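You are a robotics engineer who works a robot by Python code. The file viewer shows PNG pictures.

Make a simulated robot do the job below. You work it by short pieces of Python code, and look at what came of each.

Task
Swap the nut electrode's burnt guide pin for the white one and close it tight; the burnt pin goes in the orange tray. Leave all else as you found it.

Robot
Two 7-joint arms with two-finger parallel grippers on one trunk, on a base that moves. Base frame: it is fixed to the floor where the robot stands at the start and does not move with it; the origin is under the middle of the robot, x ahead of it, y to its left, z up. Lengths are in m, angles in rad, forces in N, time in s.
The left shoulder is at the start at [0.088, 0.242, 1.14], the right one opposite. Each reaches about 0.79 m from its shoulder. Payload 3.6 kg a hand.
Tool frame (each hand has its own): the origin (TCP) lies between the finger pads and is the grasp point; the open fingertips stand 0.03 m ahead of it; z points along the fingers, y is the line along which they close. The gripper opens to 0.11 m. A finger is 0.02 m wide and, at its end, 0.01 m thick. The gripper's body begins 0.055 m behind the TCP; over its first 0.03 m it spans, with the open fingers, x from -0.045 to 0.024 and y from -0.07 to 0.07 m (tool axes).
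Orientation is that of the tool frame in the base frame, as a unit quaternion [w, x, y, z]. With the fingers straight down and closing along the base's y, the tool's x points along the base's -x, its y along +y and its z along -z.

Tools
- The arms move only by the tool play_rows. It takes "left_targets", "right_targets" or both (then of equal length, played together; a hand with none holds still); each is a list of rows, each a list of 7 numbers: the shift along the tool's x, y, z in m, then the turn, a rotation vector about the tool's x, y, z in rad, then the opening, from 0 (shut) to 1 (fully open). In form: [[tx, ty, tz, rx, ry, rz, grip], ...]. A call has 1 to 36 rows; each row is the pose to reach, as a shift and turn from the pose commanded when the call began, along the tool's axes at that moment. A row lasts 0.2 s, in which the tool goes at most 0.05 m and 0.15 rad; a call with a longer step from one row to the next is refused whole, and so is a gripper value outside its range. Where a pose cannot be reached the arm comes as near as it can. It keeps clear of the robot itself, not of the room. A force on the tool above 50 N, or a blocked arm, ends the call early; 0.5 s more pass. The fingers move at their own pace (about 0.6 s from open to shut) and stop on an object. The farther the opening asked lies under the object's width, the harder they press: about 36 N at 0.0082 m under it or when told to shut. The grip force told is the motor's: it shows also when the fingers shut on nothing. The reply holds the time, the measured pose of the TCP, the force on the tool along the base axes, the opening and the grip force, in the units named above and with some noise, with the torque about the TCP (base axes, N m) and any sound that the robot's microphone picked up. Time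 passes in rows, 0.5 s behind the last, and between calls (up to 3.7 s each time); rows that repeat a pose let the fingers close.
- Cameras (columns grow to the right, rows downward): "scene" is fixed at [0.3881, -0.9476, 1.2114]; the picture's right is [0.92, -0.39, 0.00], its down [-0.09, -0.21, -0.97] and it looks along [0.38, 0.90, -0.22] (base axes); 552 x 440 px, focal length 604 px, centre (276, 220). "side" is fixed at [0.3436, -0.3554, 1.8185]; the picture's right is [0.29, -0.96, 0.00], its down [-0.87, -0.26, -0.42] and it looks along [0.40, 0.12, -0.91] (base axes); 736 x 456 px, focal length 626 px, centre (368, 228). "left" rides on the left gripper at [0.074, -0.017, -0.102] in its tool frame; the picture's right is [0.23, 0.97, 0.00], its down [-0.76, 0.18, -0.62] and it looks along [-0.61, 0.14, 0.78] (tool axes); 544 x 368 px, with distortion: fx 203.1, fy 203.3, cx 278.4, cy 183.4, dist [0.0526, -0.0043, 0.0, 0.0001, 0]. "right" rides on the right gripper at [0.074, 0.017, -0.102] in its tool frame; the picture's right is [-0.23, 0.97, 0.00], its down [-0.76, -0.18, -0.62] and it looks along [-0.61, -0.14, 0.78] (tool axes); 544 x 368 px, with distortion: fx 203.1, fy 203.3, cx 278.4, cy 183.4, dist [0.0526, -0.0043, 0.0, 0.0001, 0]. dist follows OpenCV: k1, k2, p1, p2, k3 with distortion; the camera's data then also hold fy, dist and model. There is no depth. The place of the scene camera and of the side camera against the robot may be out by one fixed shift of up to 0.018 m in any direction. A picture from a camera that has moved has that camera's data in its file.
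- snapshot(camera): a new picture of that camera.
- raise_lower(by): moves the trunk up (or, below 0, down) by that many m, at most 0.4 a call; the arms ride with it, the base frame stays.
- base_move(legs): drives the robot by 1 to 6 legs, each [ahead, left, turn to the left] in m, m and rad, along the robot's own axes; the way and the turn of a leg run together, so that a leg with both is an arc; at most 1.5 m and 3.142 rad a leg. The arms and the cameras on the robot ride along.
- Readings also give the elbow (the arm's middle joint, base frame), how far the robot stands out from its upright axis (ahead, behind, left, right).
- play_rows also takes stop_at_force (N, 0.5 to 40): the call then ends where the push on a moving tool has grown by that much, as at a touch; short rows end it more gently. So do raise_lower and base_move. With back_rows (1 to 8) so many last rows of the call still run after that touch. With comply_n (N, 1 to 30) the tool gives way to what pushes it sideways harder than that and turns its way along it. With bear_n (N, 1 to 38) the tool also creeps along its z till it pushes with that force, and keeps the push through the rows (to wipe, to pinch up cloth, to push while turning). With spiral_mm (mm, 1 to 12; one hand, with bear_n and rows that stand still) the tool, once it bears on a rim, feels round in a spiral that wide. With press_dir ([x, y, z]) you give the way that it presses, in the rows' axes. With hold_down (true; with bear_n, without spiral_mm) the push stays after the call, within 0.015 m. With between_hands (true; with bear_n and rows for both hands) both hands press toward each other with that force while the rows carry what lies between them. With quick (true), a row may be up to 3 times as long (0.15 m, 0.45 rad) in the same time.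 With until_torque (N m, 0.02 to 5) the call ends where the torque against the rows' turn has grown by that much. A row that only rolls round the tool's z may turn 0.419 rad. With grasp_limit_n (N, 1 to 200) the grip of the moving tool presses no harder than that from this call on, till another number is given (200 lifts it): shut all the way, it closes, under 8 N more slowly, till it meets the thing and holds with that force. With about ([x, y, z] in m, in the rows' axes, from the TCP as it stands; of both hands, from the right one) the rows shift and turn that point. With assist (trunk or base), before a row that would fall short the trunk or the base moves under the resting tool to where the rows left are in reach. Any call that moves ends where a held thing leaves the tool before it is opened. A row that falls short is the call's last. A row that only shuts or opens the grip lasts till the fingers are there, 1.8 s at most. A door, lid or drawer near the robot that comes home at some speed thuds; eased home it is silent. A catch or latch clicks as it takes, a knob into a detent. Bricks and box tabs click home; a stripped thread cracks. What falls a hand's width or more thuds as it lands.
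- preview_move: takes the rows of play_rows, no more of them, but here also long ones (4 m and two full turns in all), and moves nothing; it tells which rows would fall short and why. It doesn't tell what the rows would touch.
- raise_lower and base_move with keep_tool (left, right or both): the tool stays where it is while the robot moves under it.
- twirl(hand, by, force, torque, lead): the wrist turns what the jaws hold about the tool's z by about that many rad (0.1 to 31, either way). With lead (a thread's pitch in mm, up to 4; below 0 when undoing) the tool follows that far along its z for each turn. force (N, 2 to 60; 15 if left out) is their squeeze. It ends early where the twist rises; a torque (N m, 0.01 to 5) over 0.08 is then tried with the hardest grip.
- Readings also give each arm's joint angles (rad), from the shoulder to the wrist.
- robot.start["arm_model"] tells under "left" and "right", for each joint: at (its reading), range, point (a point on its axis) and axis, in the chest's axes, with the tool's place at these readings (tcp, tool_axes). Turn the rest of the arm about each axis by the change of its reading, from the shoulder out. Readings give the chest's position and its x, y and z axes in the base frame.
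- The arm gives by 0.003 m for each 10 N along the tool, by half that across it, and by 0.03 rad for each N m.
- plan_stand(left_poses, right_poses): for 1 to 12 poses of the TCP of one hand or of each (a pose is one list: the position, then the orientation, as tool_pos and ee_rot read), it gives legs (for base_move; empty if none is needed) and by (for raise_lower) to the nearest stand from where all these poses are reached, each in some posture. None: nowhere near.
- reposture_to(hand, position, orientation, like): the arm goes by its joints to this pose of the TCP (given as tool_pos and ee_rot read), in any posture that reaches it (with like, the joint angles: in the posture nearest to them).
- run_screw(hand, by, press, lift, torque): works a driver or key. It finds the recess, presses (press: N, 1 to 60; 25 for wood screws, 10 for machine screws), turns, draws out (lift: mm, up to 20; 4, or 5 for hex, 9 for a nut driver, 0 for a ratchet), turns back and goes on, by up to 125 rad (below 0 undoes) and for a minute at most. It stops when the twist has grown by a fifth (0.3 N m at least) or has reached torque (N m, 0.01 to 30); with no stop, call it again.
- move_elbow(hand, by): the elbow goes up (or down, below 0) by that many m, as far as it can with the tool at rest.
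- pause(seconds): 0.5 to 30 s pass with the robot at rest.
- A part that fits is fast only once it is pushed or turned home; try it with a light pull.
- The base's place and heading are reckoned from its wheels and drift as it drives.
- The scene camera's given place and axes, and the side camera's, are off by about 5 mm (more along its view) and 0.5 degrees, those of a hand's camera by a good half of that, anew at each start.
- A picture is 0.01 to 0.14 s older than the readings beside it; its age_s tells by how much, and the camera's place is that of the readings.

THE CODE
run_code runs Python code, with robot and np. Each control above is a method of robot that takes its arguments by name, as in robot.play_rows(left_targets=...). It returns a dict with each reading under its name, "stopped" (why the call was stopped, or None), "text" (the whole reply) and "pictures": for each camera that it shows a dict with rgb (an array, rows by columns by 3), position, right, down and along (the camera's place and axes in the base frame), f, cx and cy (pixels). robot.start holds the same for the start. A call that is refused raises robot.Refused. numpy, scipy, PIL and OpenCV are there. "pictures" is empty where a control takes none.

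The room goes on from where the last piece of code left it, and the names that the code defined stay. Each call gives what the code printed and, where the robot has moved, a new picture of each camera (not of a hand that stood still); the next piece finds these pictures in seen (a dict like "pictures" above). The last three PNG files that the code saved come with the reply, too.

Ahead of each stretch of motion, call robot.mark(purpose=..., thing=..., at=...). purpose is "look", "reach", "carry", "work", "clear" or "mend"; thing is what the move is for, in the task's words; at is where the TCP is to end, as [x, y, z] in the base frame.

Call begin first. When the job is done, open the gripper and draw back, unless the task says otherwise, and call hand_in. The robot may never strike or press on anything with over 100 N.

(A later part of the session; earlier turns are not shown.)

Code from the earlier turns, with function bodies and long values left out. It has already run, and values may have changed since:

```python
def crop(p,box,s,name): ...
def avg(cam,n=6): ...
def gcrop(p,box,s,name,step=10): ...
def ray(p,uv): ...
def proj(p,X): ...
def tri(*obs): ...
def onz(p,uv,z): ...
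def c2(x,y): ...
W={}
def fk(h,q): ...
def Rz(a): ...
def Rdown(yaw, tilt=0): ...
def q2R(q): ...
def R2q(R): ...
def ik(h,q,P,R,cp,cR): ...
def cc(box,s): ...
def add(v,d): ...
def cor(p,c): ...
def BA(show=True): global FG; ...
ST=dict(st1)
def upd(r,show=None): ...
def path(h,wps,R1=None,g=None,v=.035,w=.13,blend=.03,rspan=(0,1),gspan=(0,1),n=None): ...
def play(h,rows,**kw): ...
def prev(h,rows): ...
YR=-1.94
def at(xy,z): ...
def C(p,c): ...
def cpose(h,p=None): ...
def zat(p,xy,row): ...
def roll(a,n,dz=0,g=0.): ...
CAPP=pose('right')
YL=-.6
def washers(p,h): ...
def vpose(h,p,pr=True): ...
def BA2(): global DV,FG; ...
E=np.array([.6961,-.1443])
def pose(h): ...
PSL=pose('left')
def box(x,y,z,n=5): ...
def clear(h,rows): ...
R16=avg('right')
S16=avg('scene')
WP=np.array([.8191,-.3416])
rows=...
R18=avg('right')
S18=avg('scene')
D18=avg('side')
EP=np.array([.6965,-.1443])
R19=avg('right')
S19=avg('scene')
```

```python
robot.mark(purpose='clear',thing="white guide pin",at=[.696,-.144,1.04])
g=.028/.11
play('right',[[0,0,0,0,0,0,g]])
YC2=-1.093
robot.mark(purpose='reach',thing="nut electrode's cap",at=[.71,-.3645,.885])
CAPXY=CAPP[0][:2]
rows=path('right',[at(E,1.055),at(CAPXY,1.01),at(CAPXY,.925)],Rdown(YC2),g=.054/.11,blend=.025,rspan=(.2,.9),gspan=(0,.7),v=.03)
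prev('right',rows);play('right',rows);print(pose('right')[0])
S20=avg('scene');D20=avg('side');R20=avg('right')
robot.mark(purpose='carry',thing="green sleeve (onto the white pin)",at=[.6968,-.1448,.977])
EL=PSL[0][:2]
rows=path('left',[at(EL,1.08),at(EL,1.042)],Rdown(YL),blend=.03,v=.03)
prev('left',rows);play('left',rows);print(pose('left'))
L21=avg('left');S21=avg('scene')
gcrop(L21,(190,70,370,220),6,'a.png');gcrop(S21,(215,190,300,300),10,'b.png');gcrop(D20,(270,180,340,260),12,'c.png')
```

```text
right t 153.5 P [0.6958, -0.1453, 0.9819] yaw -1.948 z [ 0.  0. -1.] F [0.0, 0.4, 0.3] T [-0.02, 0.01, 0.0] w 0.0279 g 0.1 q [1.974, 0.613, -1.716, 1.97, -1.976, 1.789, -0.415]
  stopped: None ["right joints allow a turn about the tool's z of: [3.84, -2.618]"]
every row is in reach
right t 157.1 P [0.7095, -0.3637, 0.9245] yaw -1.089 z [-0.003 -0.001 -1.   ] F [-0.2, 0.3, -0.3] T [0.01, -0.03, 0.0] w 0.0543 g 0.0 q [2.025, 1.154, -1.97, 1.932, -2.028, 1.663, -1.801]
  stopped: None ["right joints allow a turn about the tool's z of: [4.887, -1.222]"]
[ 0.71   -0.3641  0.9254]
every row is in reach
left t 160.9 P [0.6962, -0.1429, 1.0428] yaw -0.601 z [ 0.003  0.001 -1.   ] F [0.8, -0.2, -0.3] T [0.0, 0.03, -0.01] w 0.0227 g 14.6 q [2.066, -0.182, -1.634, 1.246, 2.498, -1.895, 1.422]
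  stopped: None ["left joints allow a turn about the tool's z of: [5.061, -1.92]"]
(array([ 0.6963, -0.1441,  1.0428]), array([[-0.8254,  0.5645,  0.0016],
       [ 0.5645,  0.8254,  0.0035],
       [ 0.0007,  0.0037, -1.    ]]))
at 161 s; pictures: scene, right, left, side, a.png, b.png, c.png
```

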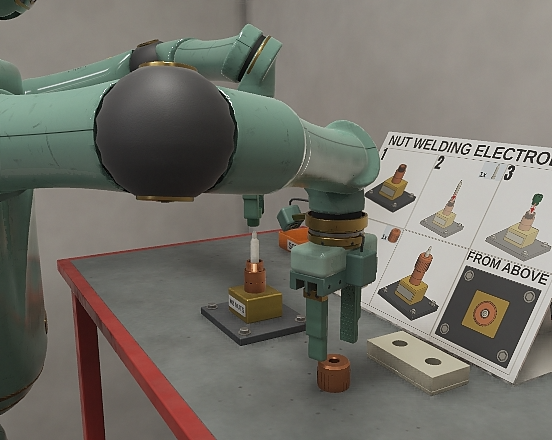

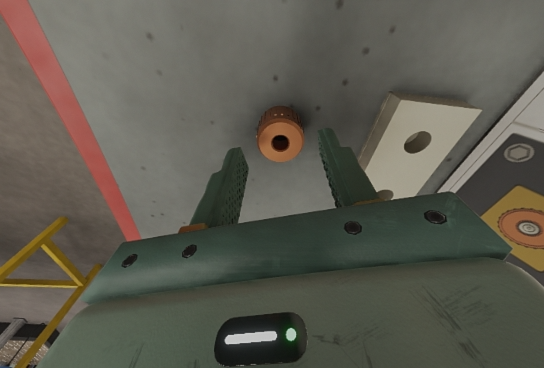

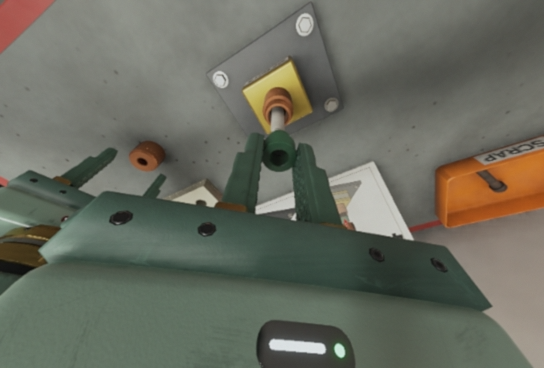

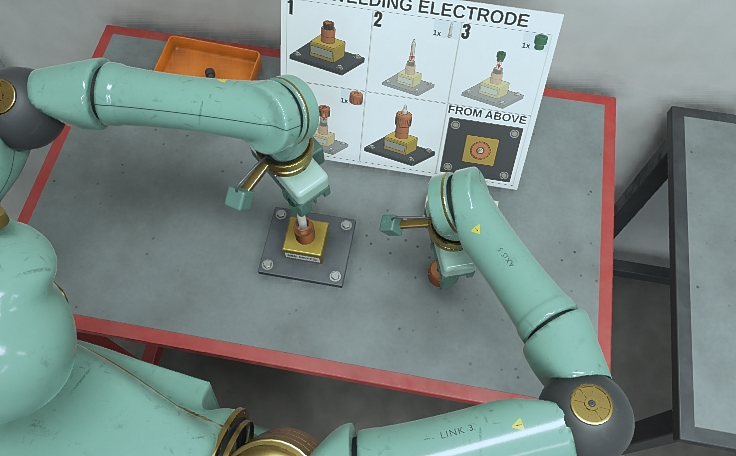

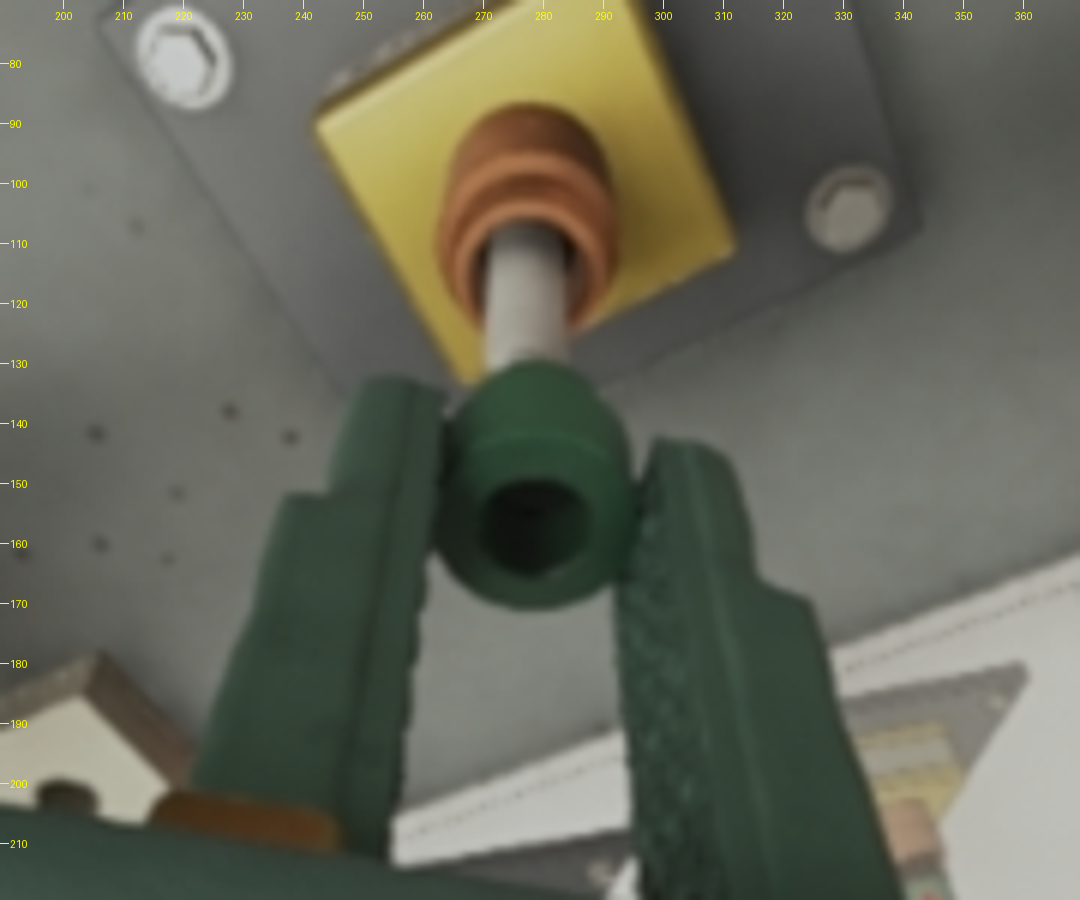

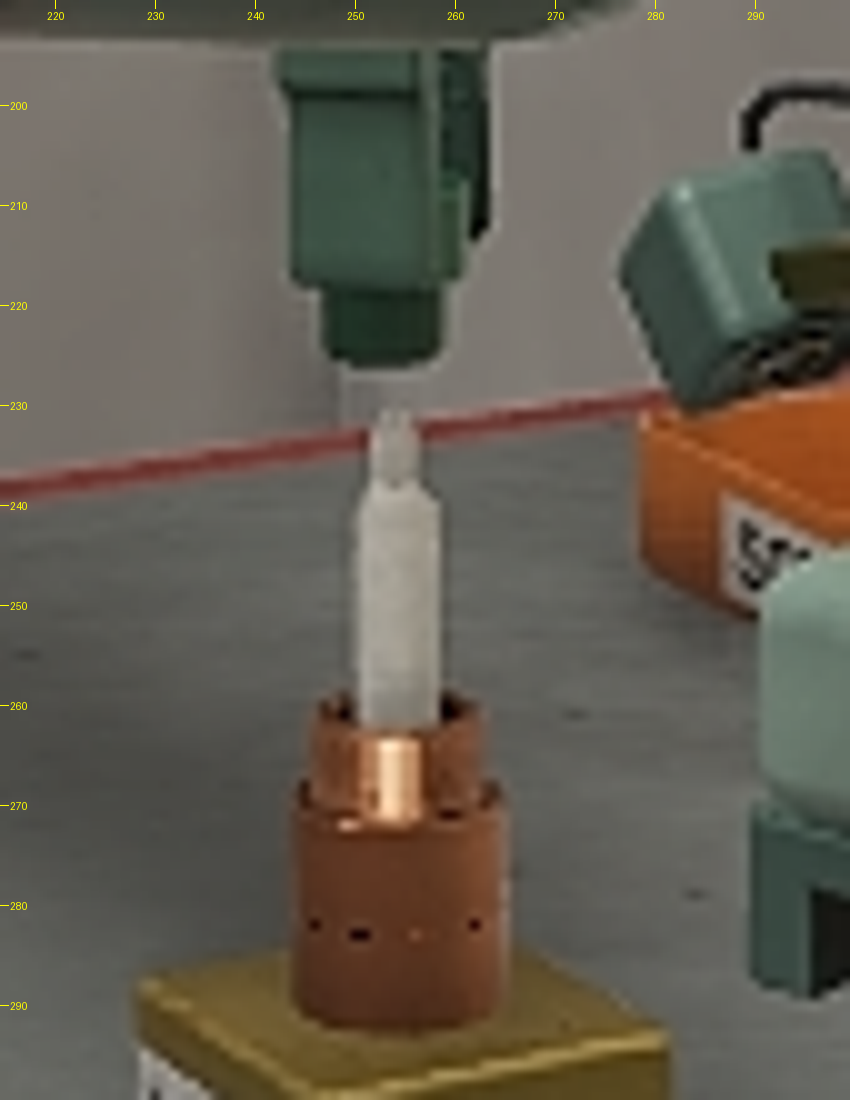

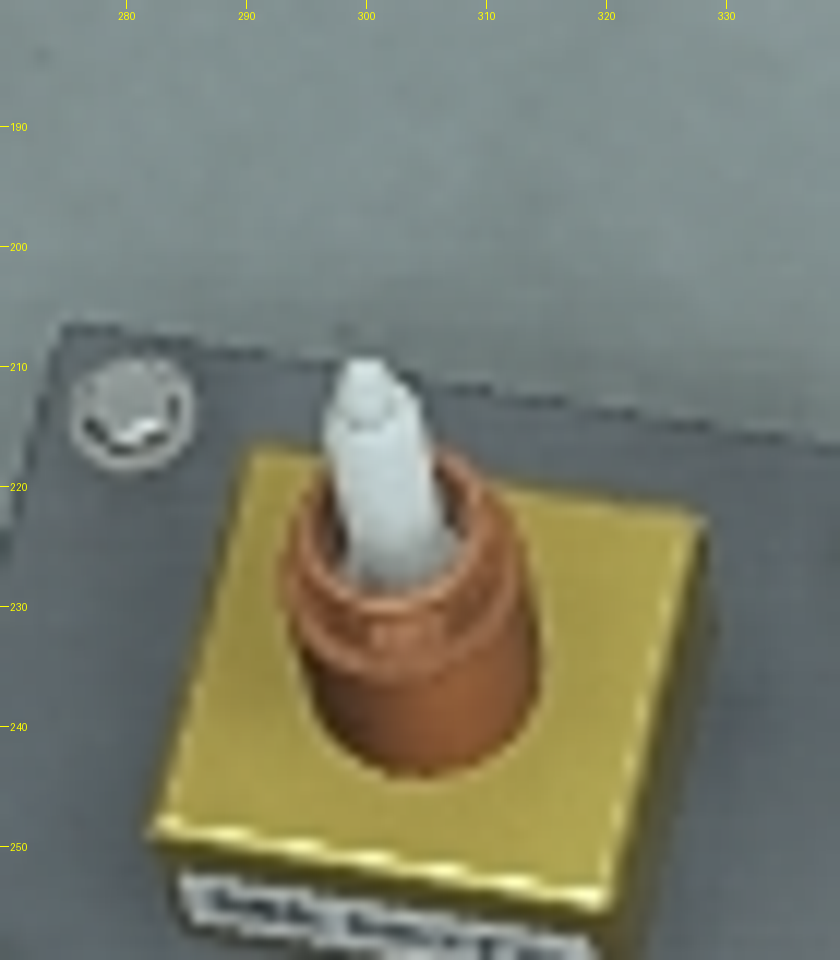

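```python
EL=pose('left')[0][:2]+[.0012,-.0016]
play('left',path('left',[at(EL,1.036),at(EL,.995)],Rdown(YL),v=.003,blend=.003),stop_at_force=3);print(pose('left')[0])
L22=avg('left');S22=avg('scene')
gcrop(L22,(190,70,370,220),6,'a.png');gcrop(S22,(215,190,300,300),10,'b.png')
```

```text
left t 165.3 P [0.6972, -0.1465, 0.9959] yaw -0.601 z [-0.006 -0.006 -1.   ] F [-0.1, -0.3, -0.1] T [-0.03, -0.04, 0.02] w 0.0227 g 15.1 q [1.97, -0.182, -1.669, 1.274, 2.379, -1.81, 1.403]
  stopped: None ["left joints allow a turn about the tool's z of: [5.061, -1.92]"]
[ 0.6971 -0.1466  0.9959]
at 165 s; pictures: scene, left, side, a.png, b.png
```

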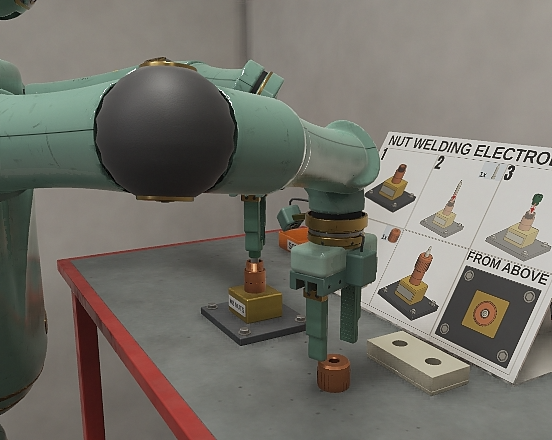

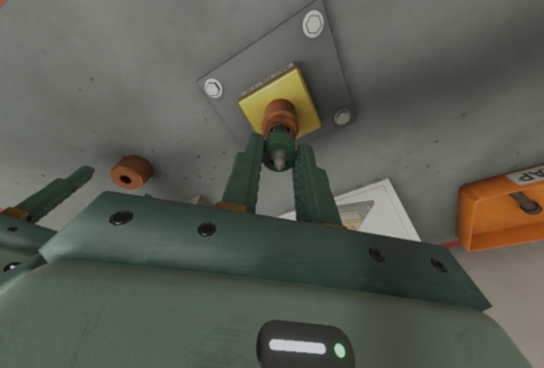

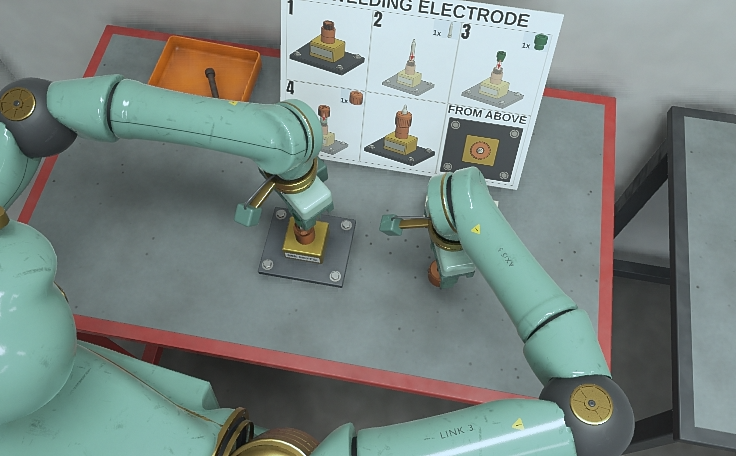

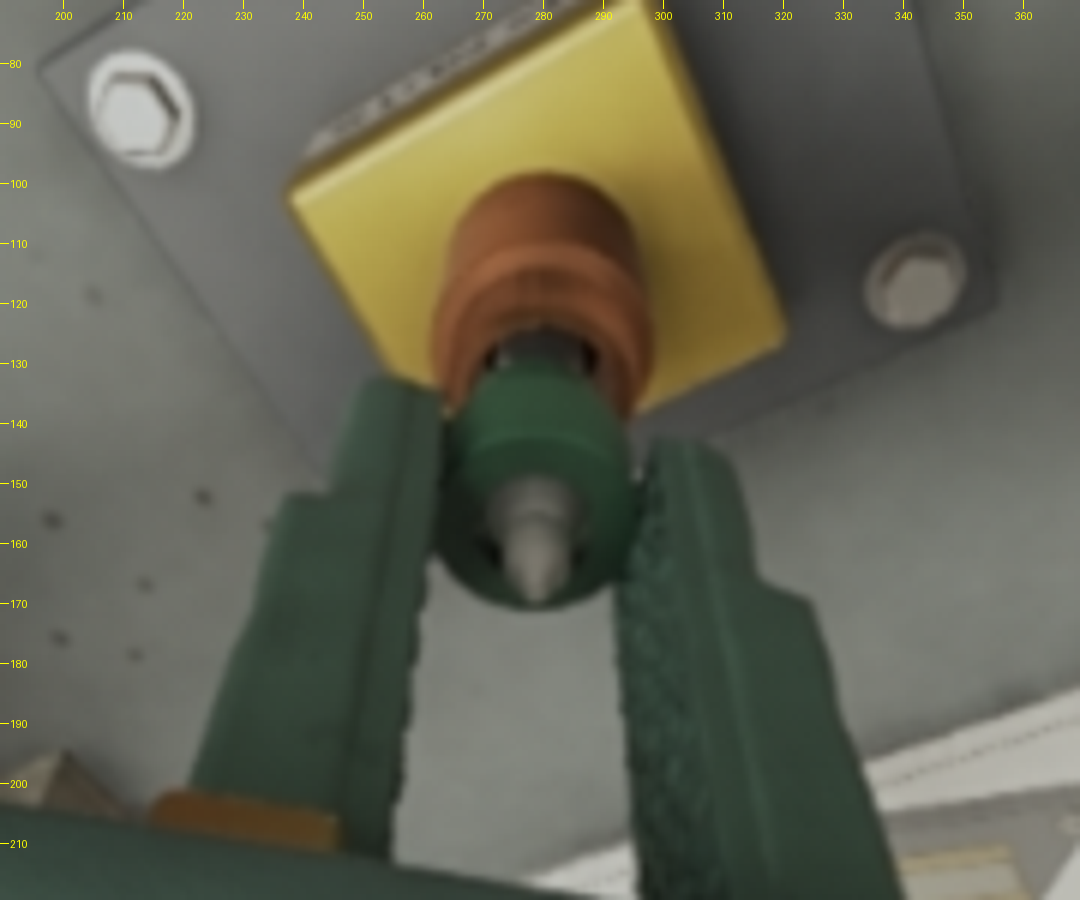

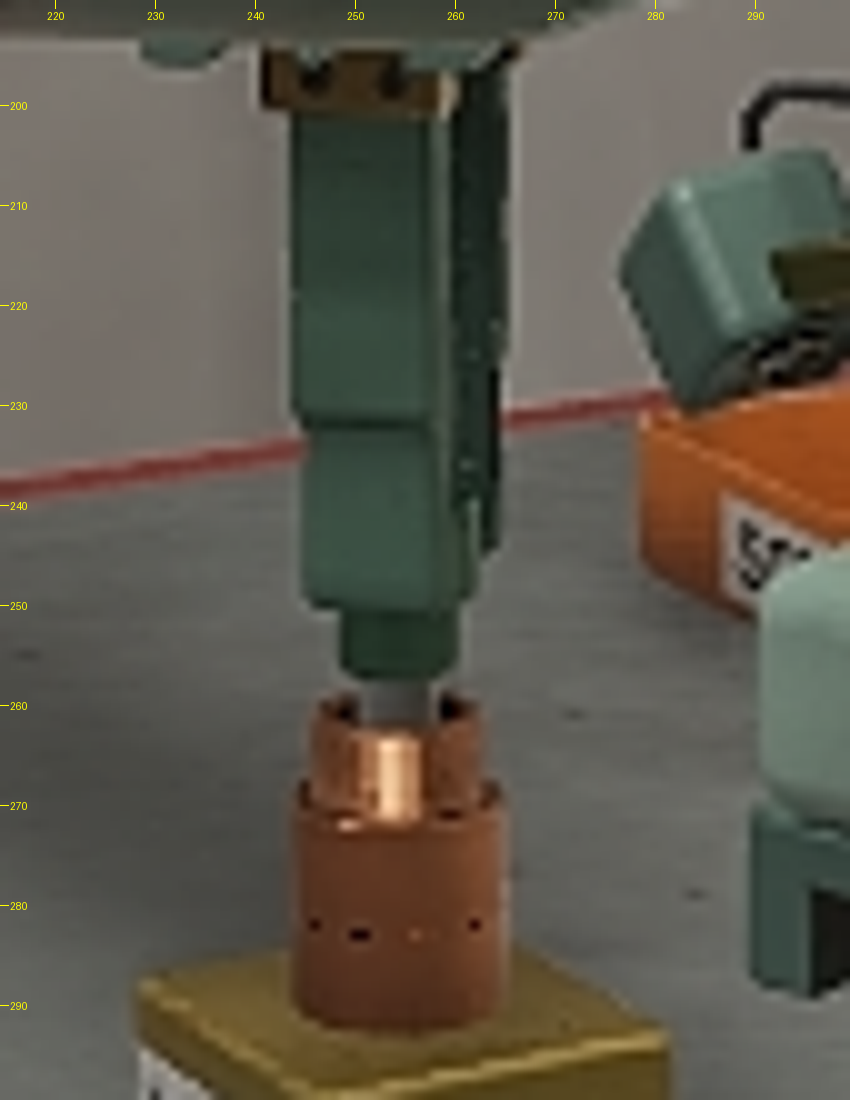

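```python
EL=pose('left')[0][:2]+[.0001,.0008]
play('left',path('left',[at(EL,.993),at(EL,.974)],Rdown(YL),v=.0025,blend=.002),stop_at_force=6);print(pose('left')[0],PSL[0])
L23=avg('left');S23=avg('scene')
gcrop(L23,(190,70,370,220),6,'a.png');gcrop(S23,(215,190,300,300),10,'b.png')
```

```text
left t 168.1 P [0.6975, -0.1458, 0.9773] yaw -0.599 z [-0.002  0.001 -1.   ] F [-0.9, 0.9, 1.7] T [0.03, -0.01, 0.02] w 0.0227 g 15.0 q [1.937, -0.183, -1.689, 1.281, 2.334, -1.782, 1.398]
  stopped: stopped in row 11 (left hand): the force on the tool changed by as much as was asked; the commanded pose now lies on the row's line, as far along as the tool got ["left joints allow a turn about the tool's z of: [4.887, -2.094]", "stopped in row 11 (left hand): the force on the tool changed by as much as was asked; the commanded pose now lies on the row's line, as far along as the tool got"]
[ 0.6975 -0.1455  0.9771] [ 0.6969 -0.1448  0.9773]
at 168 s; pictures: scene, left, side, a.png, b.png
```

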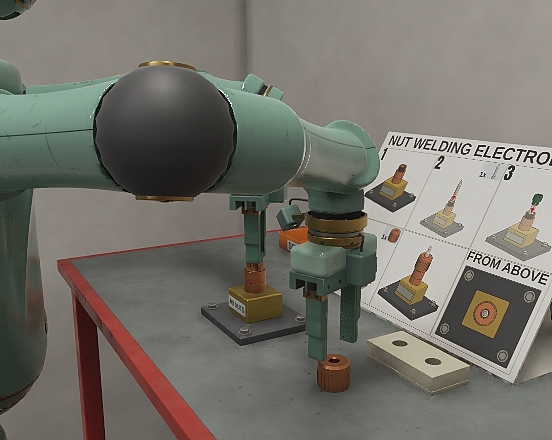

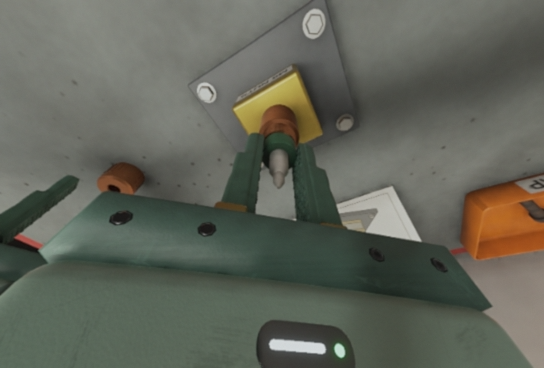

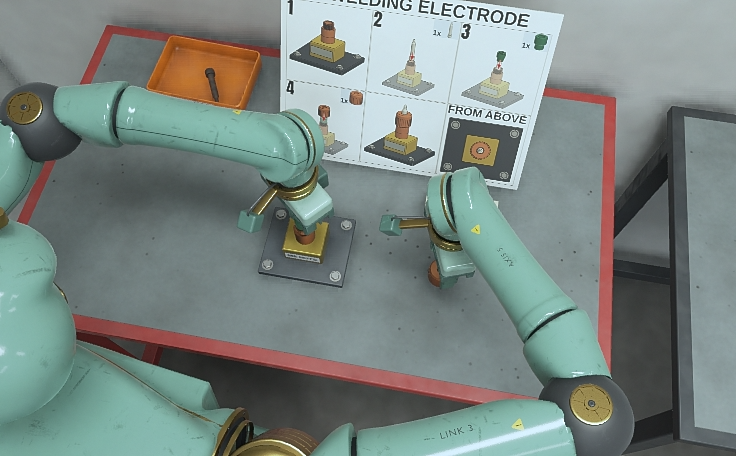

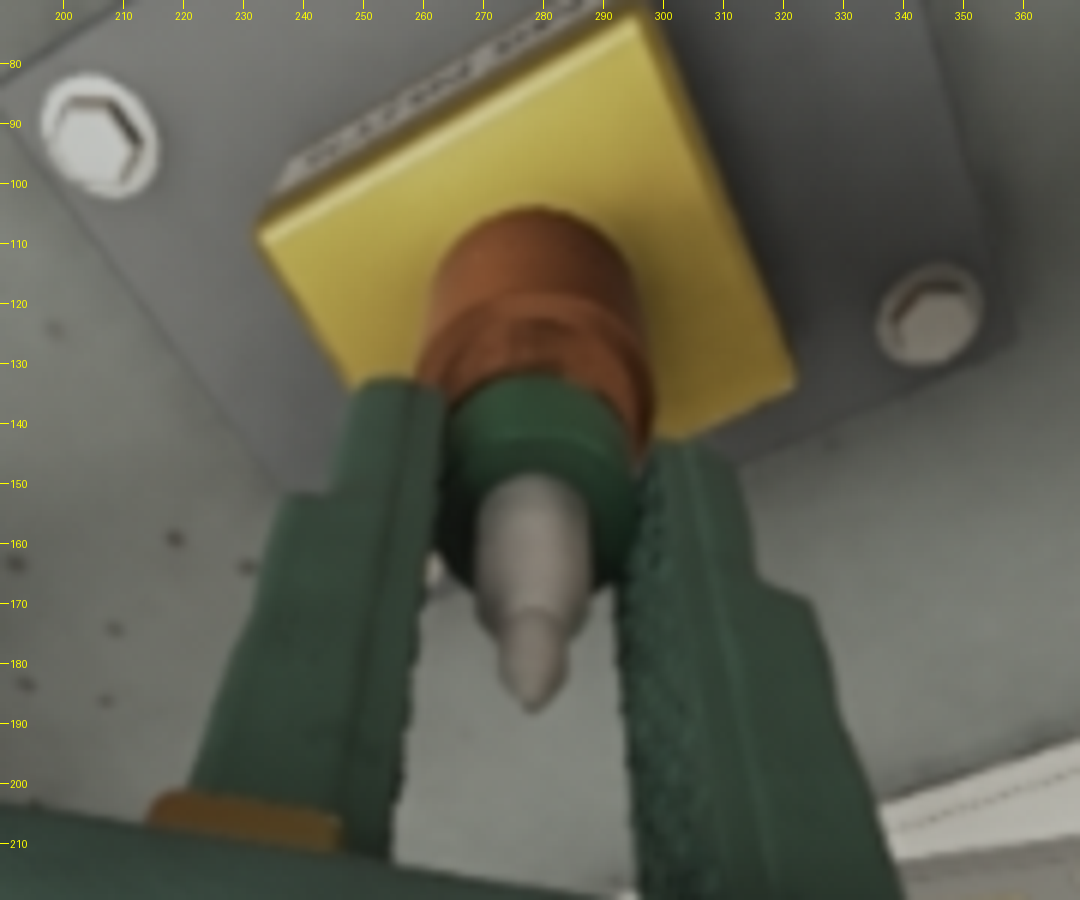

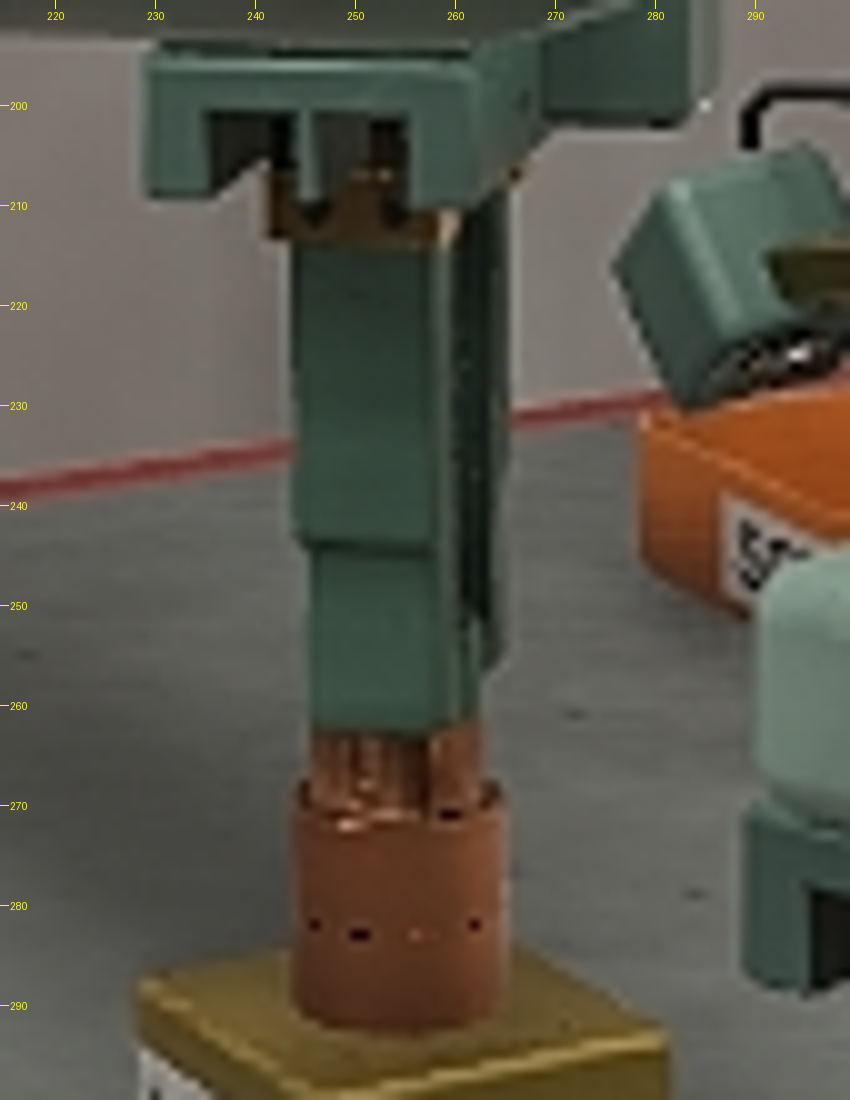

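```python
LP=np.array([.63,.10,1.13])
robot.mark(purpose='clear',thing="green sleeve",at=list(LP))
play('left',[[0,0,0,0,0,0,.038/.11]])
rows=path('left',[at(E,1.07),LP],Rdown(-.1),blend=.03,v=.03,rspan=(.15,1))
play('left',rows)
S24=avg('scene')
robot.mark(purpose='reach',thing="nut electrode's cap",at=[.71,-.3645,.885])
p=avg('right');P,R=pose('right');Pc,_=cpose('right',p)
m=(p['rgb'].astype(float).sum(2)<150)[125:160,262:300];yy,xx=np.nonzero(m);uv=(xx.mean()+262,yy.mean()+125)
X=onz(C(p,'right'),uv,.8812)+P-Pc;print(uv,X,CAPXY)
assert np.linalg.norm(X[:2]-CAPXY)<.003
T=(X[:2]*2+CAPXY)/3
rows=path('right',[at(T,.91),at(T,.8845)],Rdown(YC2),g=.048/.11,v=.012)
rows+=[rows[-1][:6]+[0.]]
play('right',rows,grasp_limit_n=200);print(pose('right')[0])
assert .034<ST['right_width']<.039
robot.mark(purpose='carry',thing="nut electrode's cap (onto the electrode)",at=[.696,-.144,.973])
YT=-.4
rows=path('right',[at(T,.97),at(E+[.003,-.08],1.06),at(E,1.06),at(E,1.034)],Rdown(YT),blend=.025,v=.03,rspan=(.1,.9))
prev('right',rows);play('right',rows);print(pose('right'))
R25=avg('right');S25=avg('scene');L25=avg('left')
gcrop(R25,(170,60,410,230),5,'a.png');gcrop(S25,(215,190,300,300),10,'b.png');gcrop(L25,(0,20,220,180),5,'c.png')
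```

```text
left t 168.6 P [0.6987, -0.146, 0.9768] yaw -0.599 z [-0.002  0.001 -1.   ] F [-0.2, 0.4, -0.1] T [0.02, 0.01, 0.02] w 0.0381 g 0.0 q [1.937, -0.182, -1.689, 1.285, 2.332, -1.782, 1.4]
  stopped: None ["left joints allow a turn about the tool's z of: [4.887, -2.094]"]
left t 172.1 P [0.6309, 0.1011, 1.1283] yaw -0.102 z [ 0.004 -0.    -1.   ] F [-0.6, 0.2, 1.2] T [0.02, -0.01, 0.0] w 0.0381 g 0.1 q [2.443, 0.621, -1.716, 2.033, 2.784, -1.901, 1.88]
  stopped: None ["left joints allow a turn about the tool's z of: [5.236, -1.571]"]
(np.float64(280.3169642857143), np.float64(142.32589285714286)) [ 0.7104 -0.3646  0.8809] [ 0.71   -0.3643]
right t 173.9 P [0.7099, -0.3651, 0.8852] yaw -1.089 z [-0.002 -0.003 -1.   ] F [1.0, -0.2, 0.7] T [-0.01, 0.02, -0.01] w 0.0376 g 36.1 q [1.925, 1.141, -1.979, 1.915, -2.054, 1.559, -1.747]
  stopped: None ["right joints allow a turn about the tool's z of: [4.887, -1.222]"]
[ 0.7107 -0.3643  0.8857]
every row is in reach
right t 177.5 P [0.6981, -0.1448, 1.0337] yaw -0.405 z [ 0.001  0.004 -1.   ] F [0.1, 0.6, -2.7] T [0.04, 0.0, 0.01] w 0.0376 g 36.4 q [2.143, 0.6, -1.754, 1.932, -1.829, 1.806, -2.011]
  stopped: None ["right joints allow a turn about the tool's z of: [5.585, -0.873]"]
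(array([ 0.6976, -0.1448,  1.0336]), array([[-0.9195,  0.393 , -0.0003],
       [ 0.393 ,  0.9195,  0.0034],
       [ 0.0016,  0.003 , -1.    ]]))
at 178 s; pictures: scene, right, left, side, a.png, b.png, c.png
```

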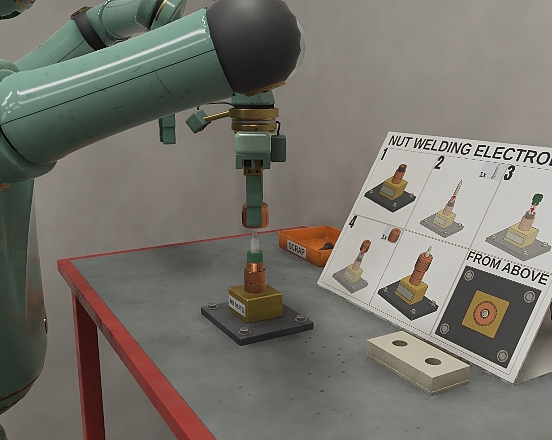

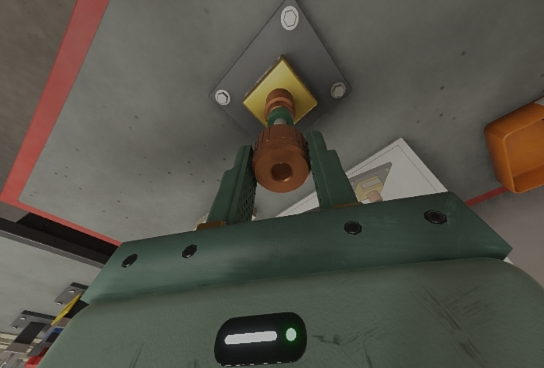

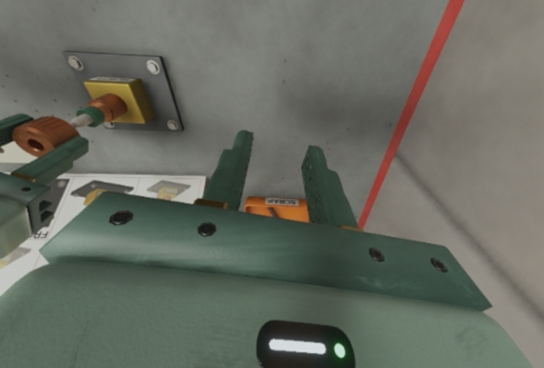

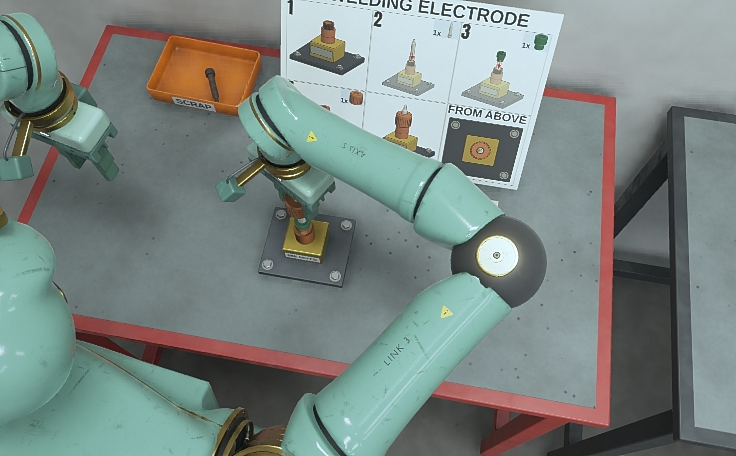

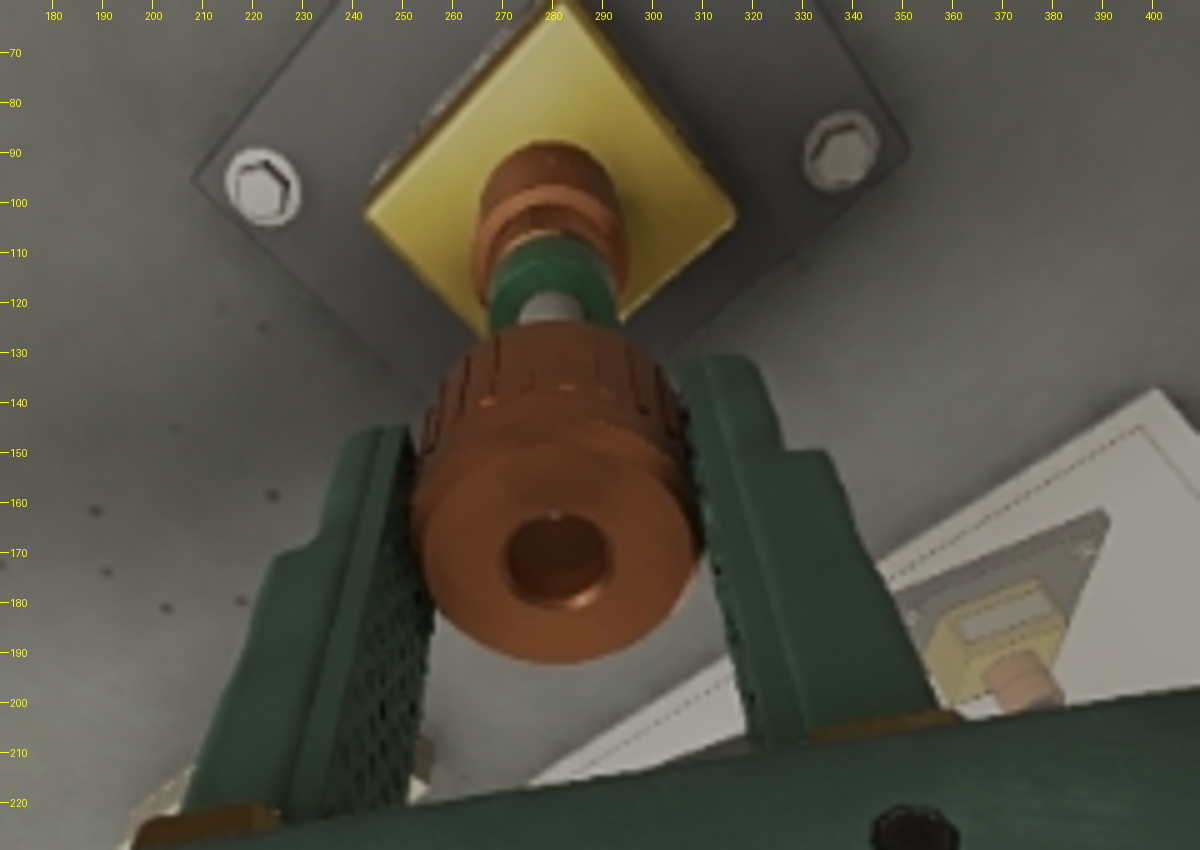

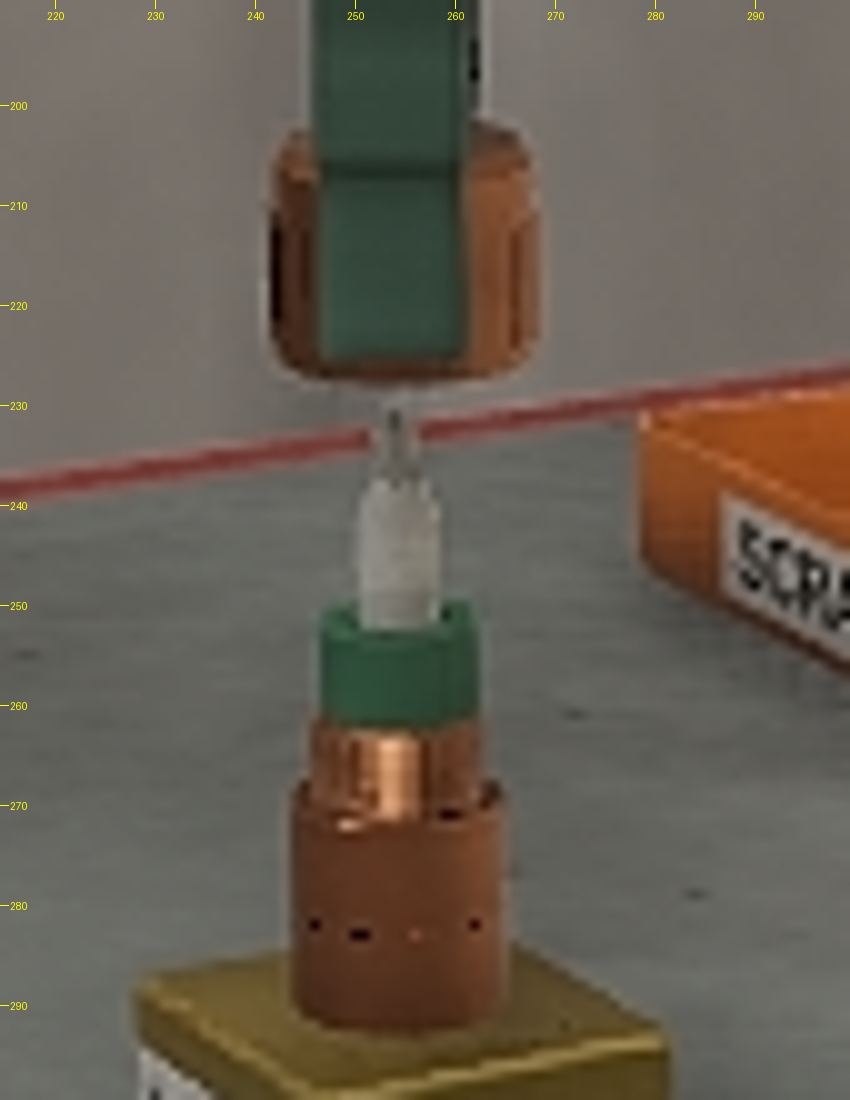

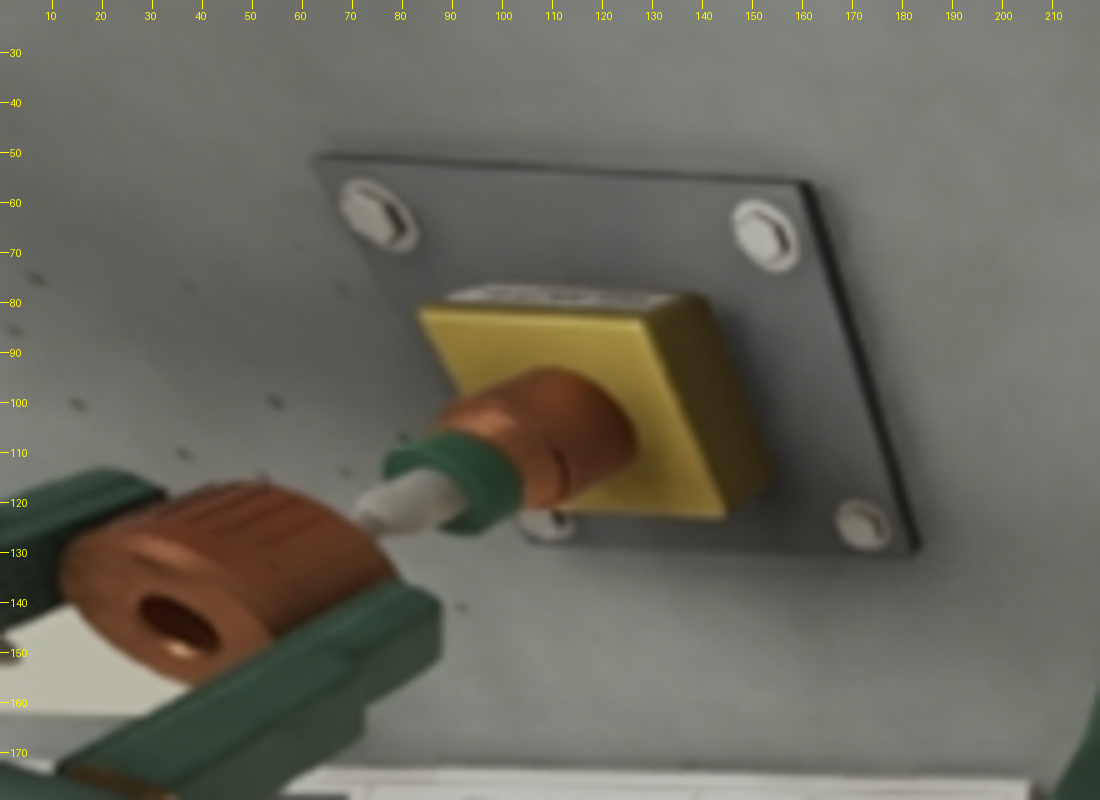

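```python
EC=np.array([.6959,-.1446])
play('right',path('right',[at(EC,1.02),at(EC,.968)],Rdown(YT),v=.0035,blend=.005),stop_at_force=4);print(pose('right'))
R26=avg('right');S26=avg('scene');L26=avg('left')
gcrop(R26,(170,60,410,230),5,'a.png');gcrop(S26,(195,190,320,300),8,'b.png')
```

```text
right t 182.3 P [0.6954, -0.1445, 0.9751] yaw -0.405 z [ 0.  0. -1.] F [-0.5, 4.2, -1.2] T [-0.1, -0.03, -0.01] w 0.0375 g 36.1 q [2.026, 0.602, -1.803, 1.976, -1.916, 1.695, -1.918]
  stopped: stopped in row 21 (right hand): the force on the tool changed by as much as was asked; the commanded pose now lies on the row's line, as far along as the tool got ["right joints allow a turn about the tool's z of: [5.411, -1.047]", "stopped in row 21 (right hand): the force on the tool changed by as much as was asked; the commanded pose now lies on the row's line, as far along as the tool got"]
(array([ 0.6958, -0.1442,  0.9747]), array([[-0.9194,  0.3933, -0.0003],
       [ 0.3933,  0.9194,  0.0014],
       [ 0.0009,  0.0011, -1.    ]]))
at 182 s; pictures: scene, right, side, a.png, b.png
```

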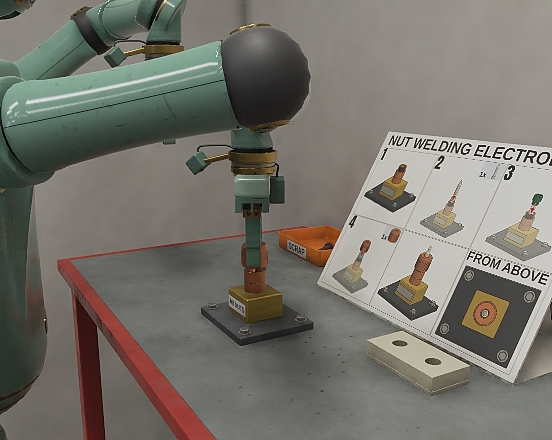

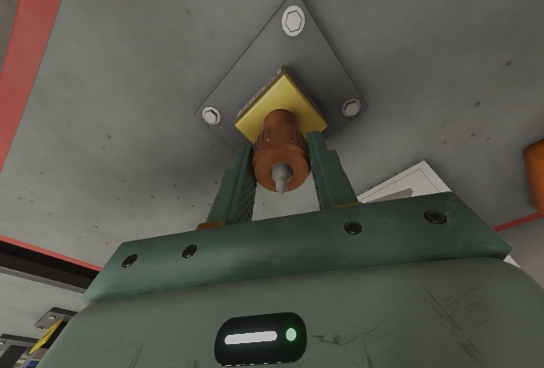

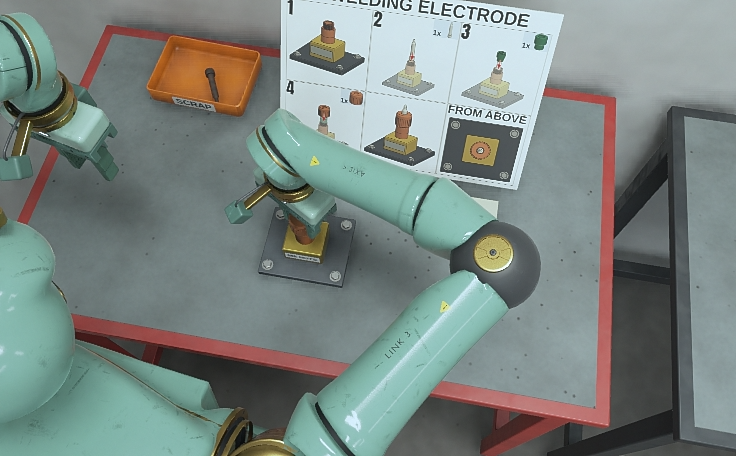

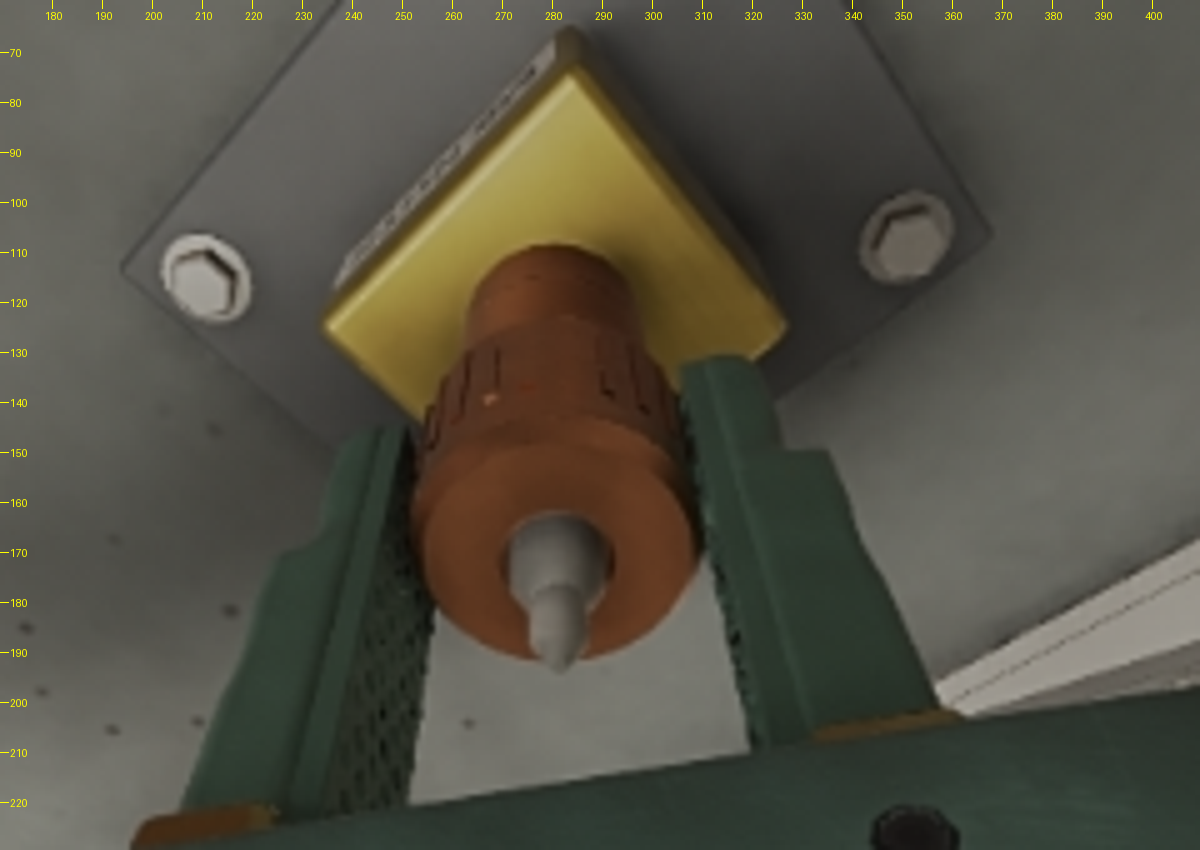

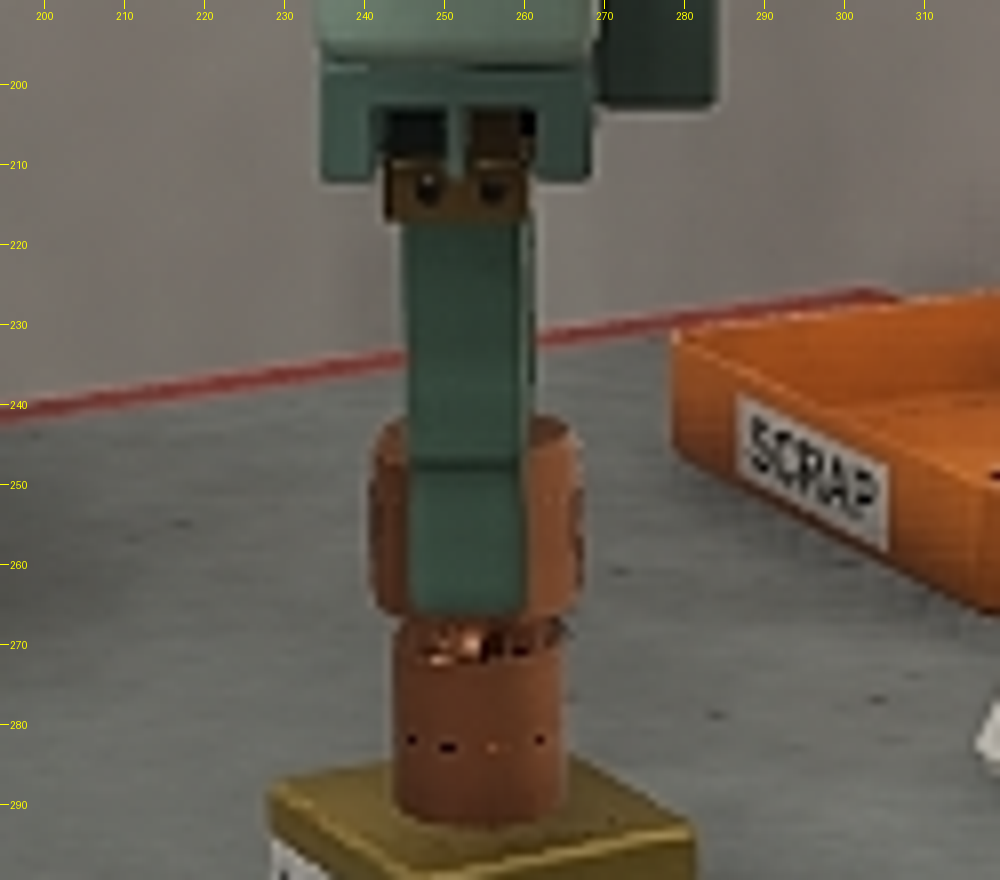

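```python
robot.mark(purpose='work',thing="nut electrode's cap (screw it tight)",at=[.696,-.144,.969])
n=12;rows=[[.0002,.0005,0,0,0,3.2*k/n,0] for k in range(1,n+1)]
play('right',rows,bear_n=4,until_torque=.15,about=[-.0005,0,0]);print(pose('right')[0])
R27=avg('right');S27=avg('scene')
gcrop(R27,(170,60,410,230),5,'a.png');gcrop(S27,(195,190,320,300),8,'b.png')
```

```text
right t 185.2 P [0.6953, -0.1461, 0.9733] yaw 2.679 z [ 0. -0. -1.] F [2.4, 2.1, 0.8] T [0.01, 0.01, 0.01] w 0.0375 g 35.9 q [1.742, 0.618, -1.47, 1.974, -2.234, 2.04, 1.134]
  stopped: None ["right joints allow a turn about the tool's z of: [2.269, -4.189]"]
[ 0.6963 -0.1446  0.9739]
at 185 s; pictures: scene, right, side, a.png, b.png
```

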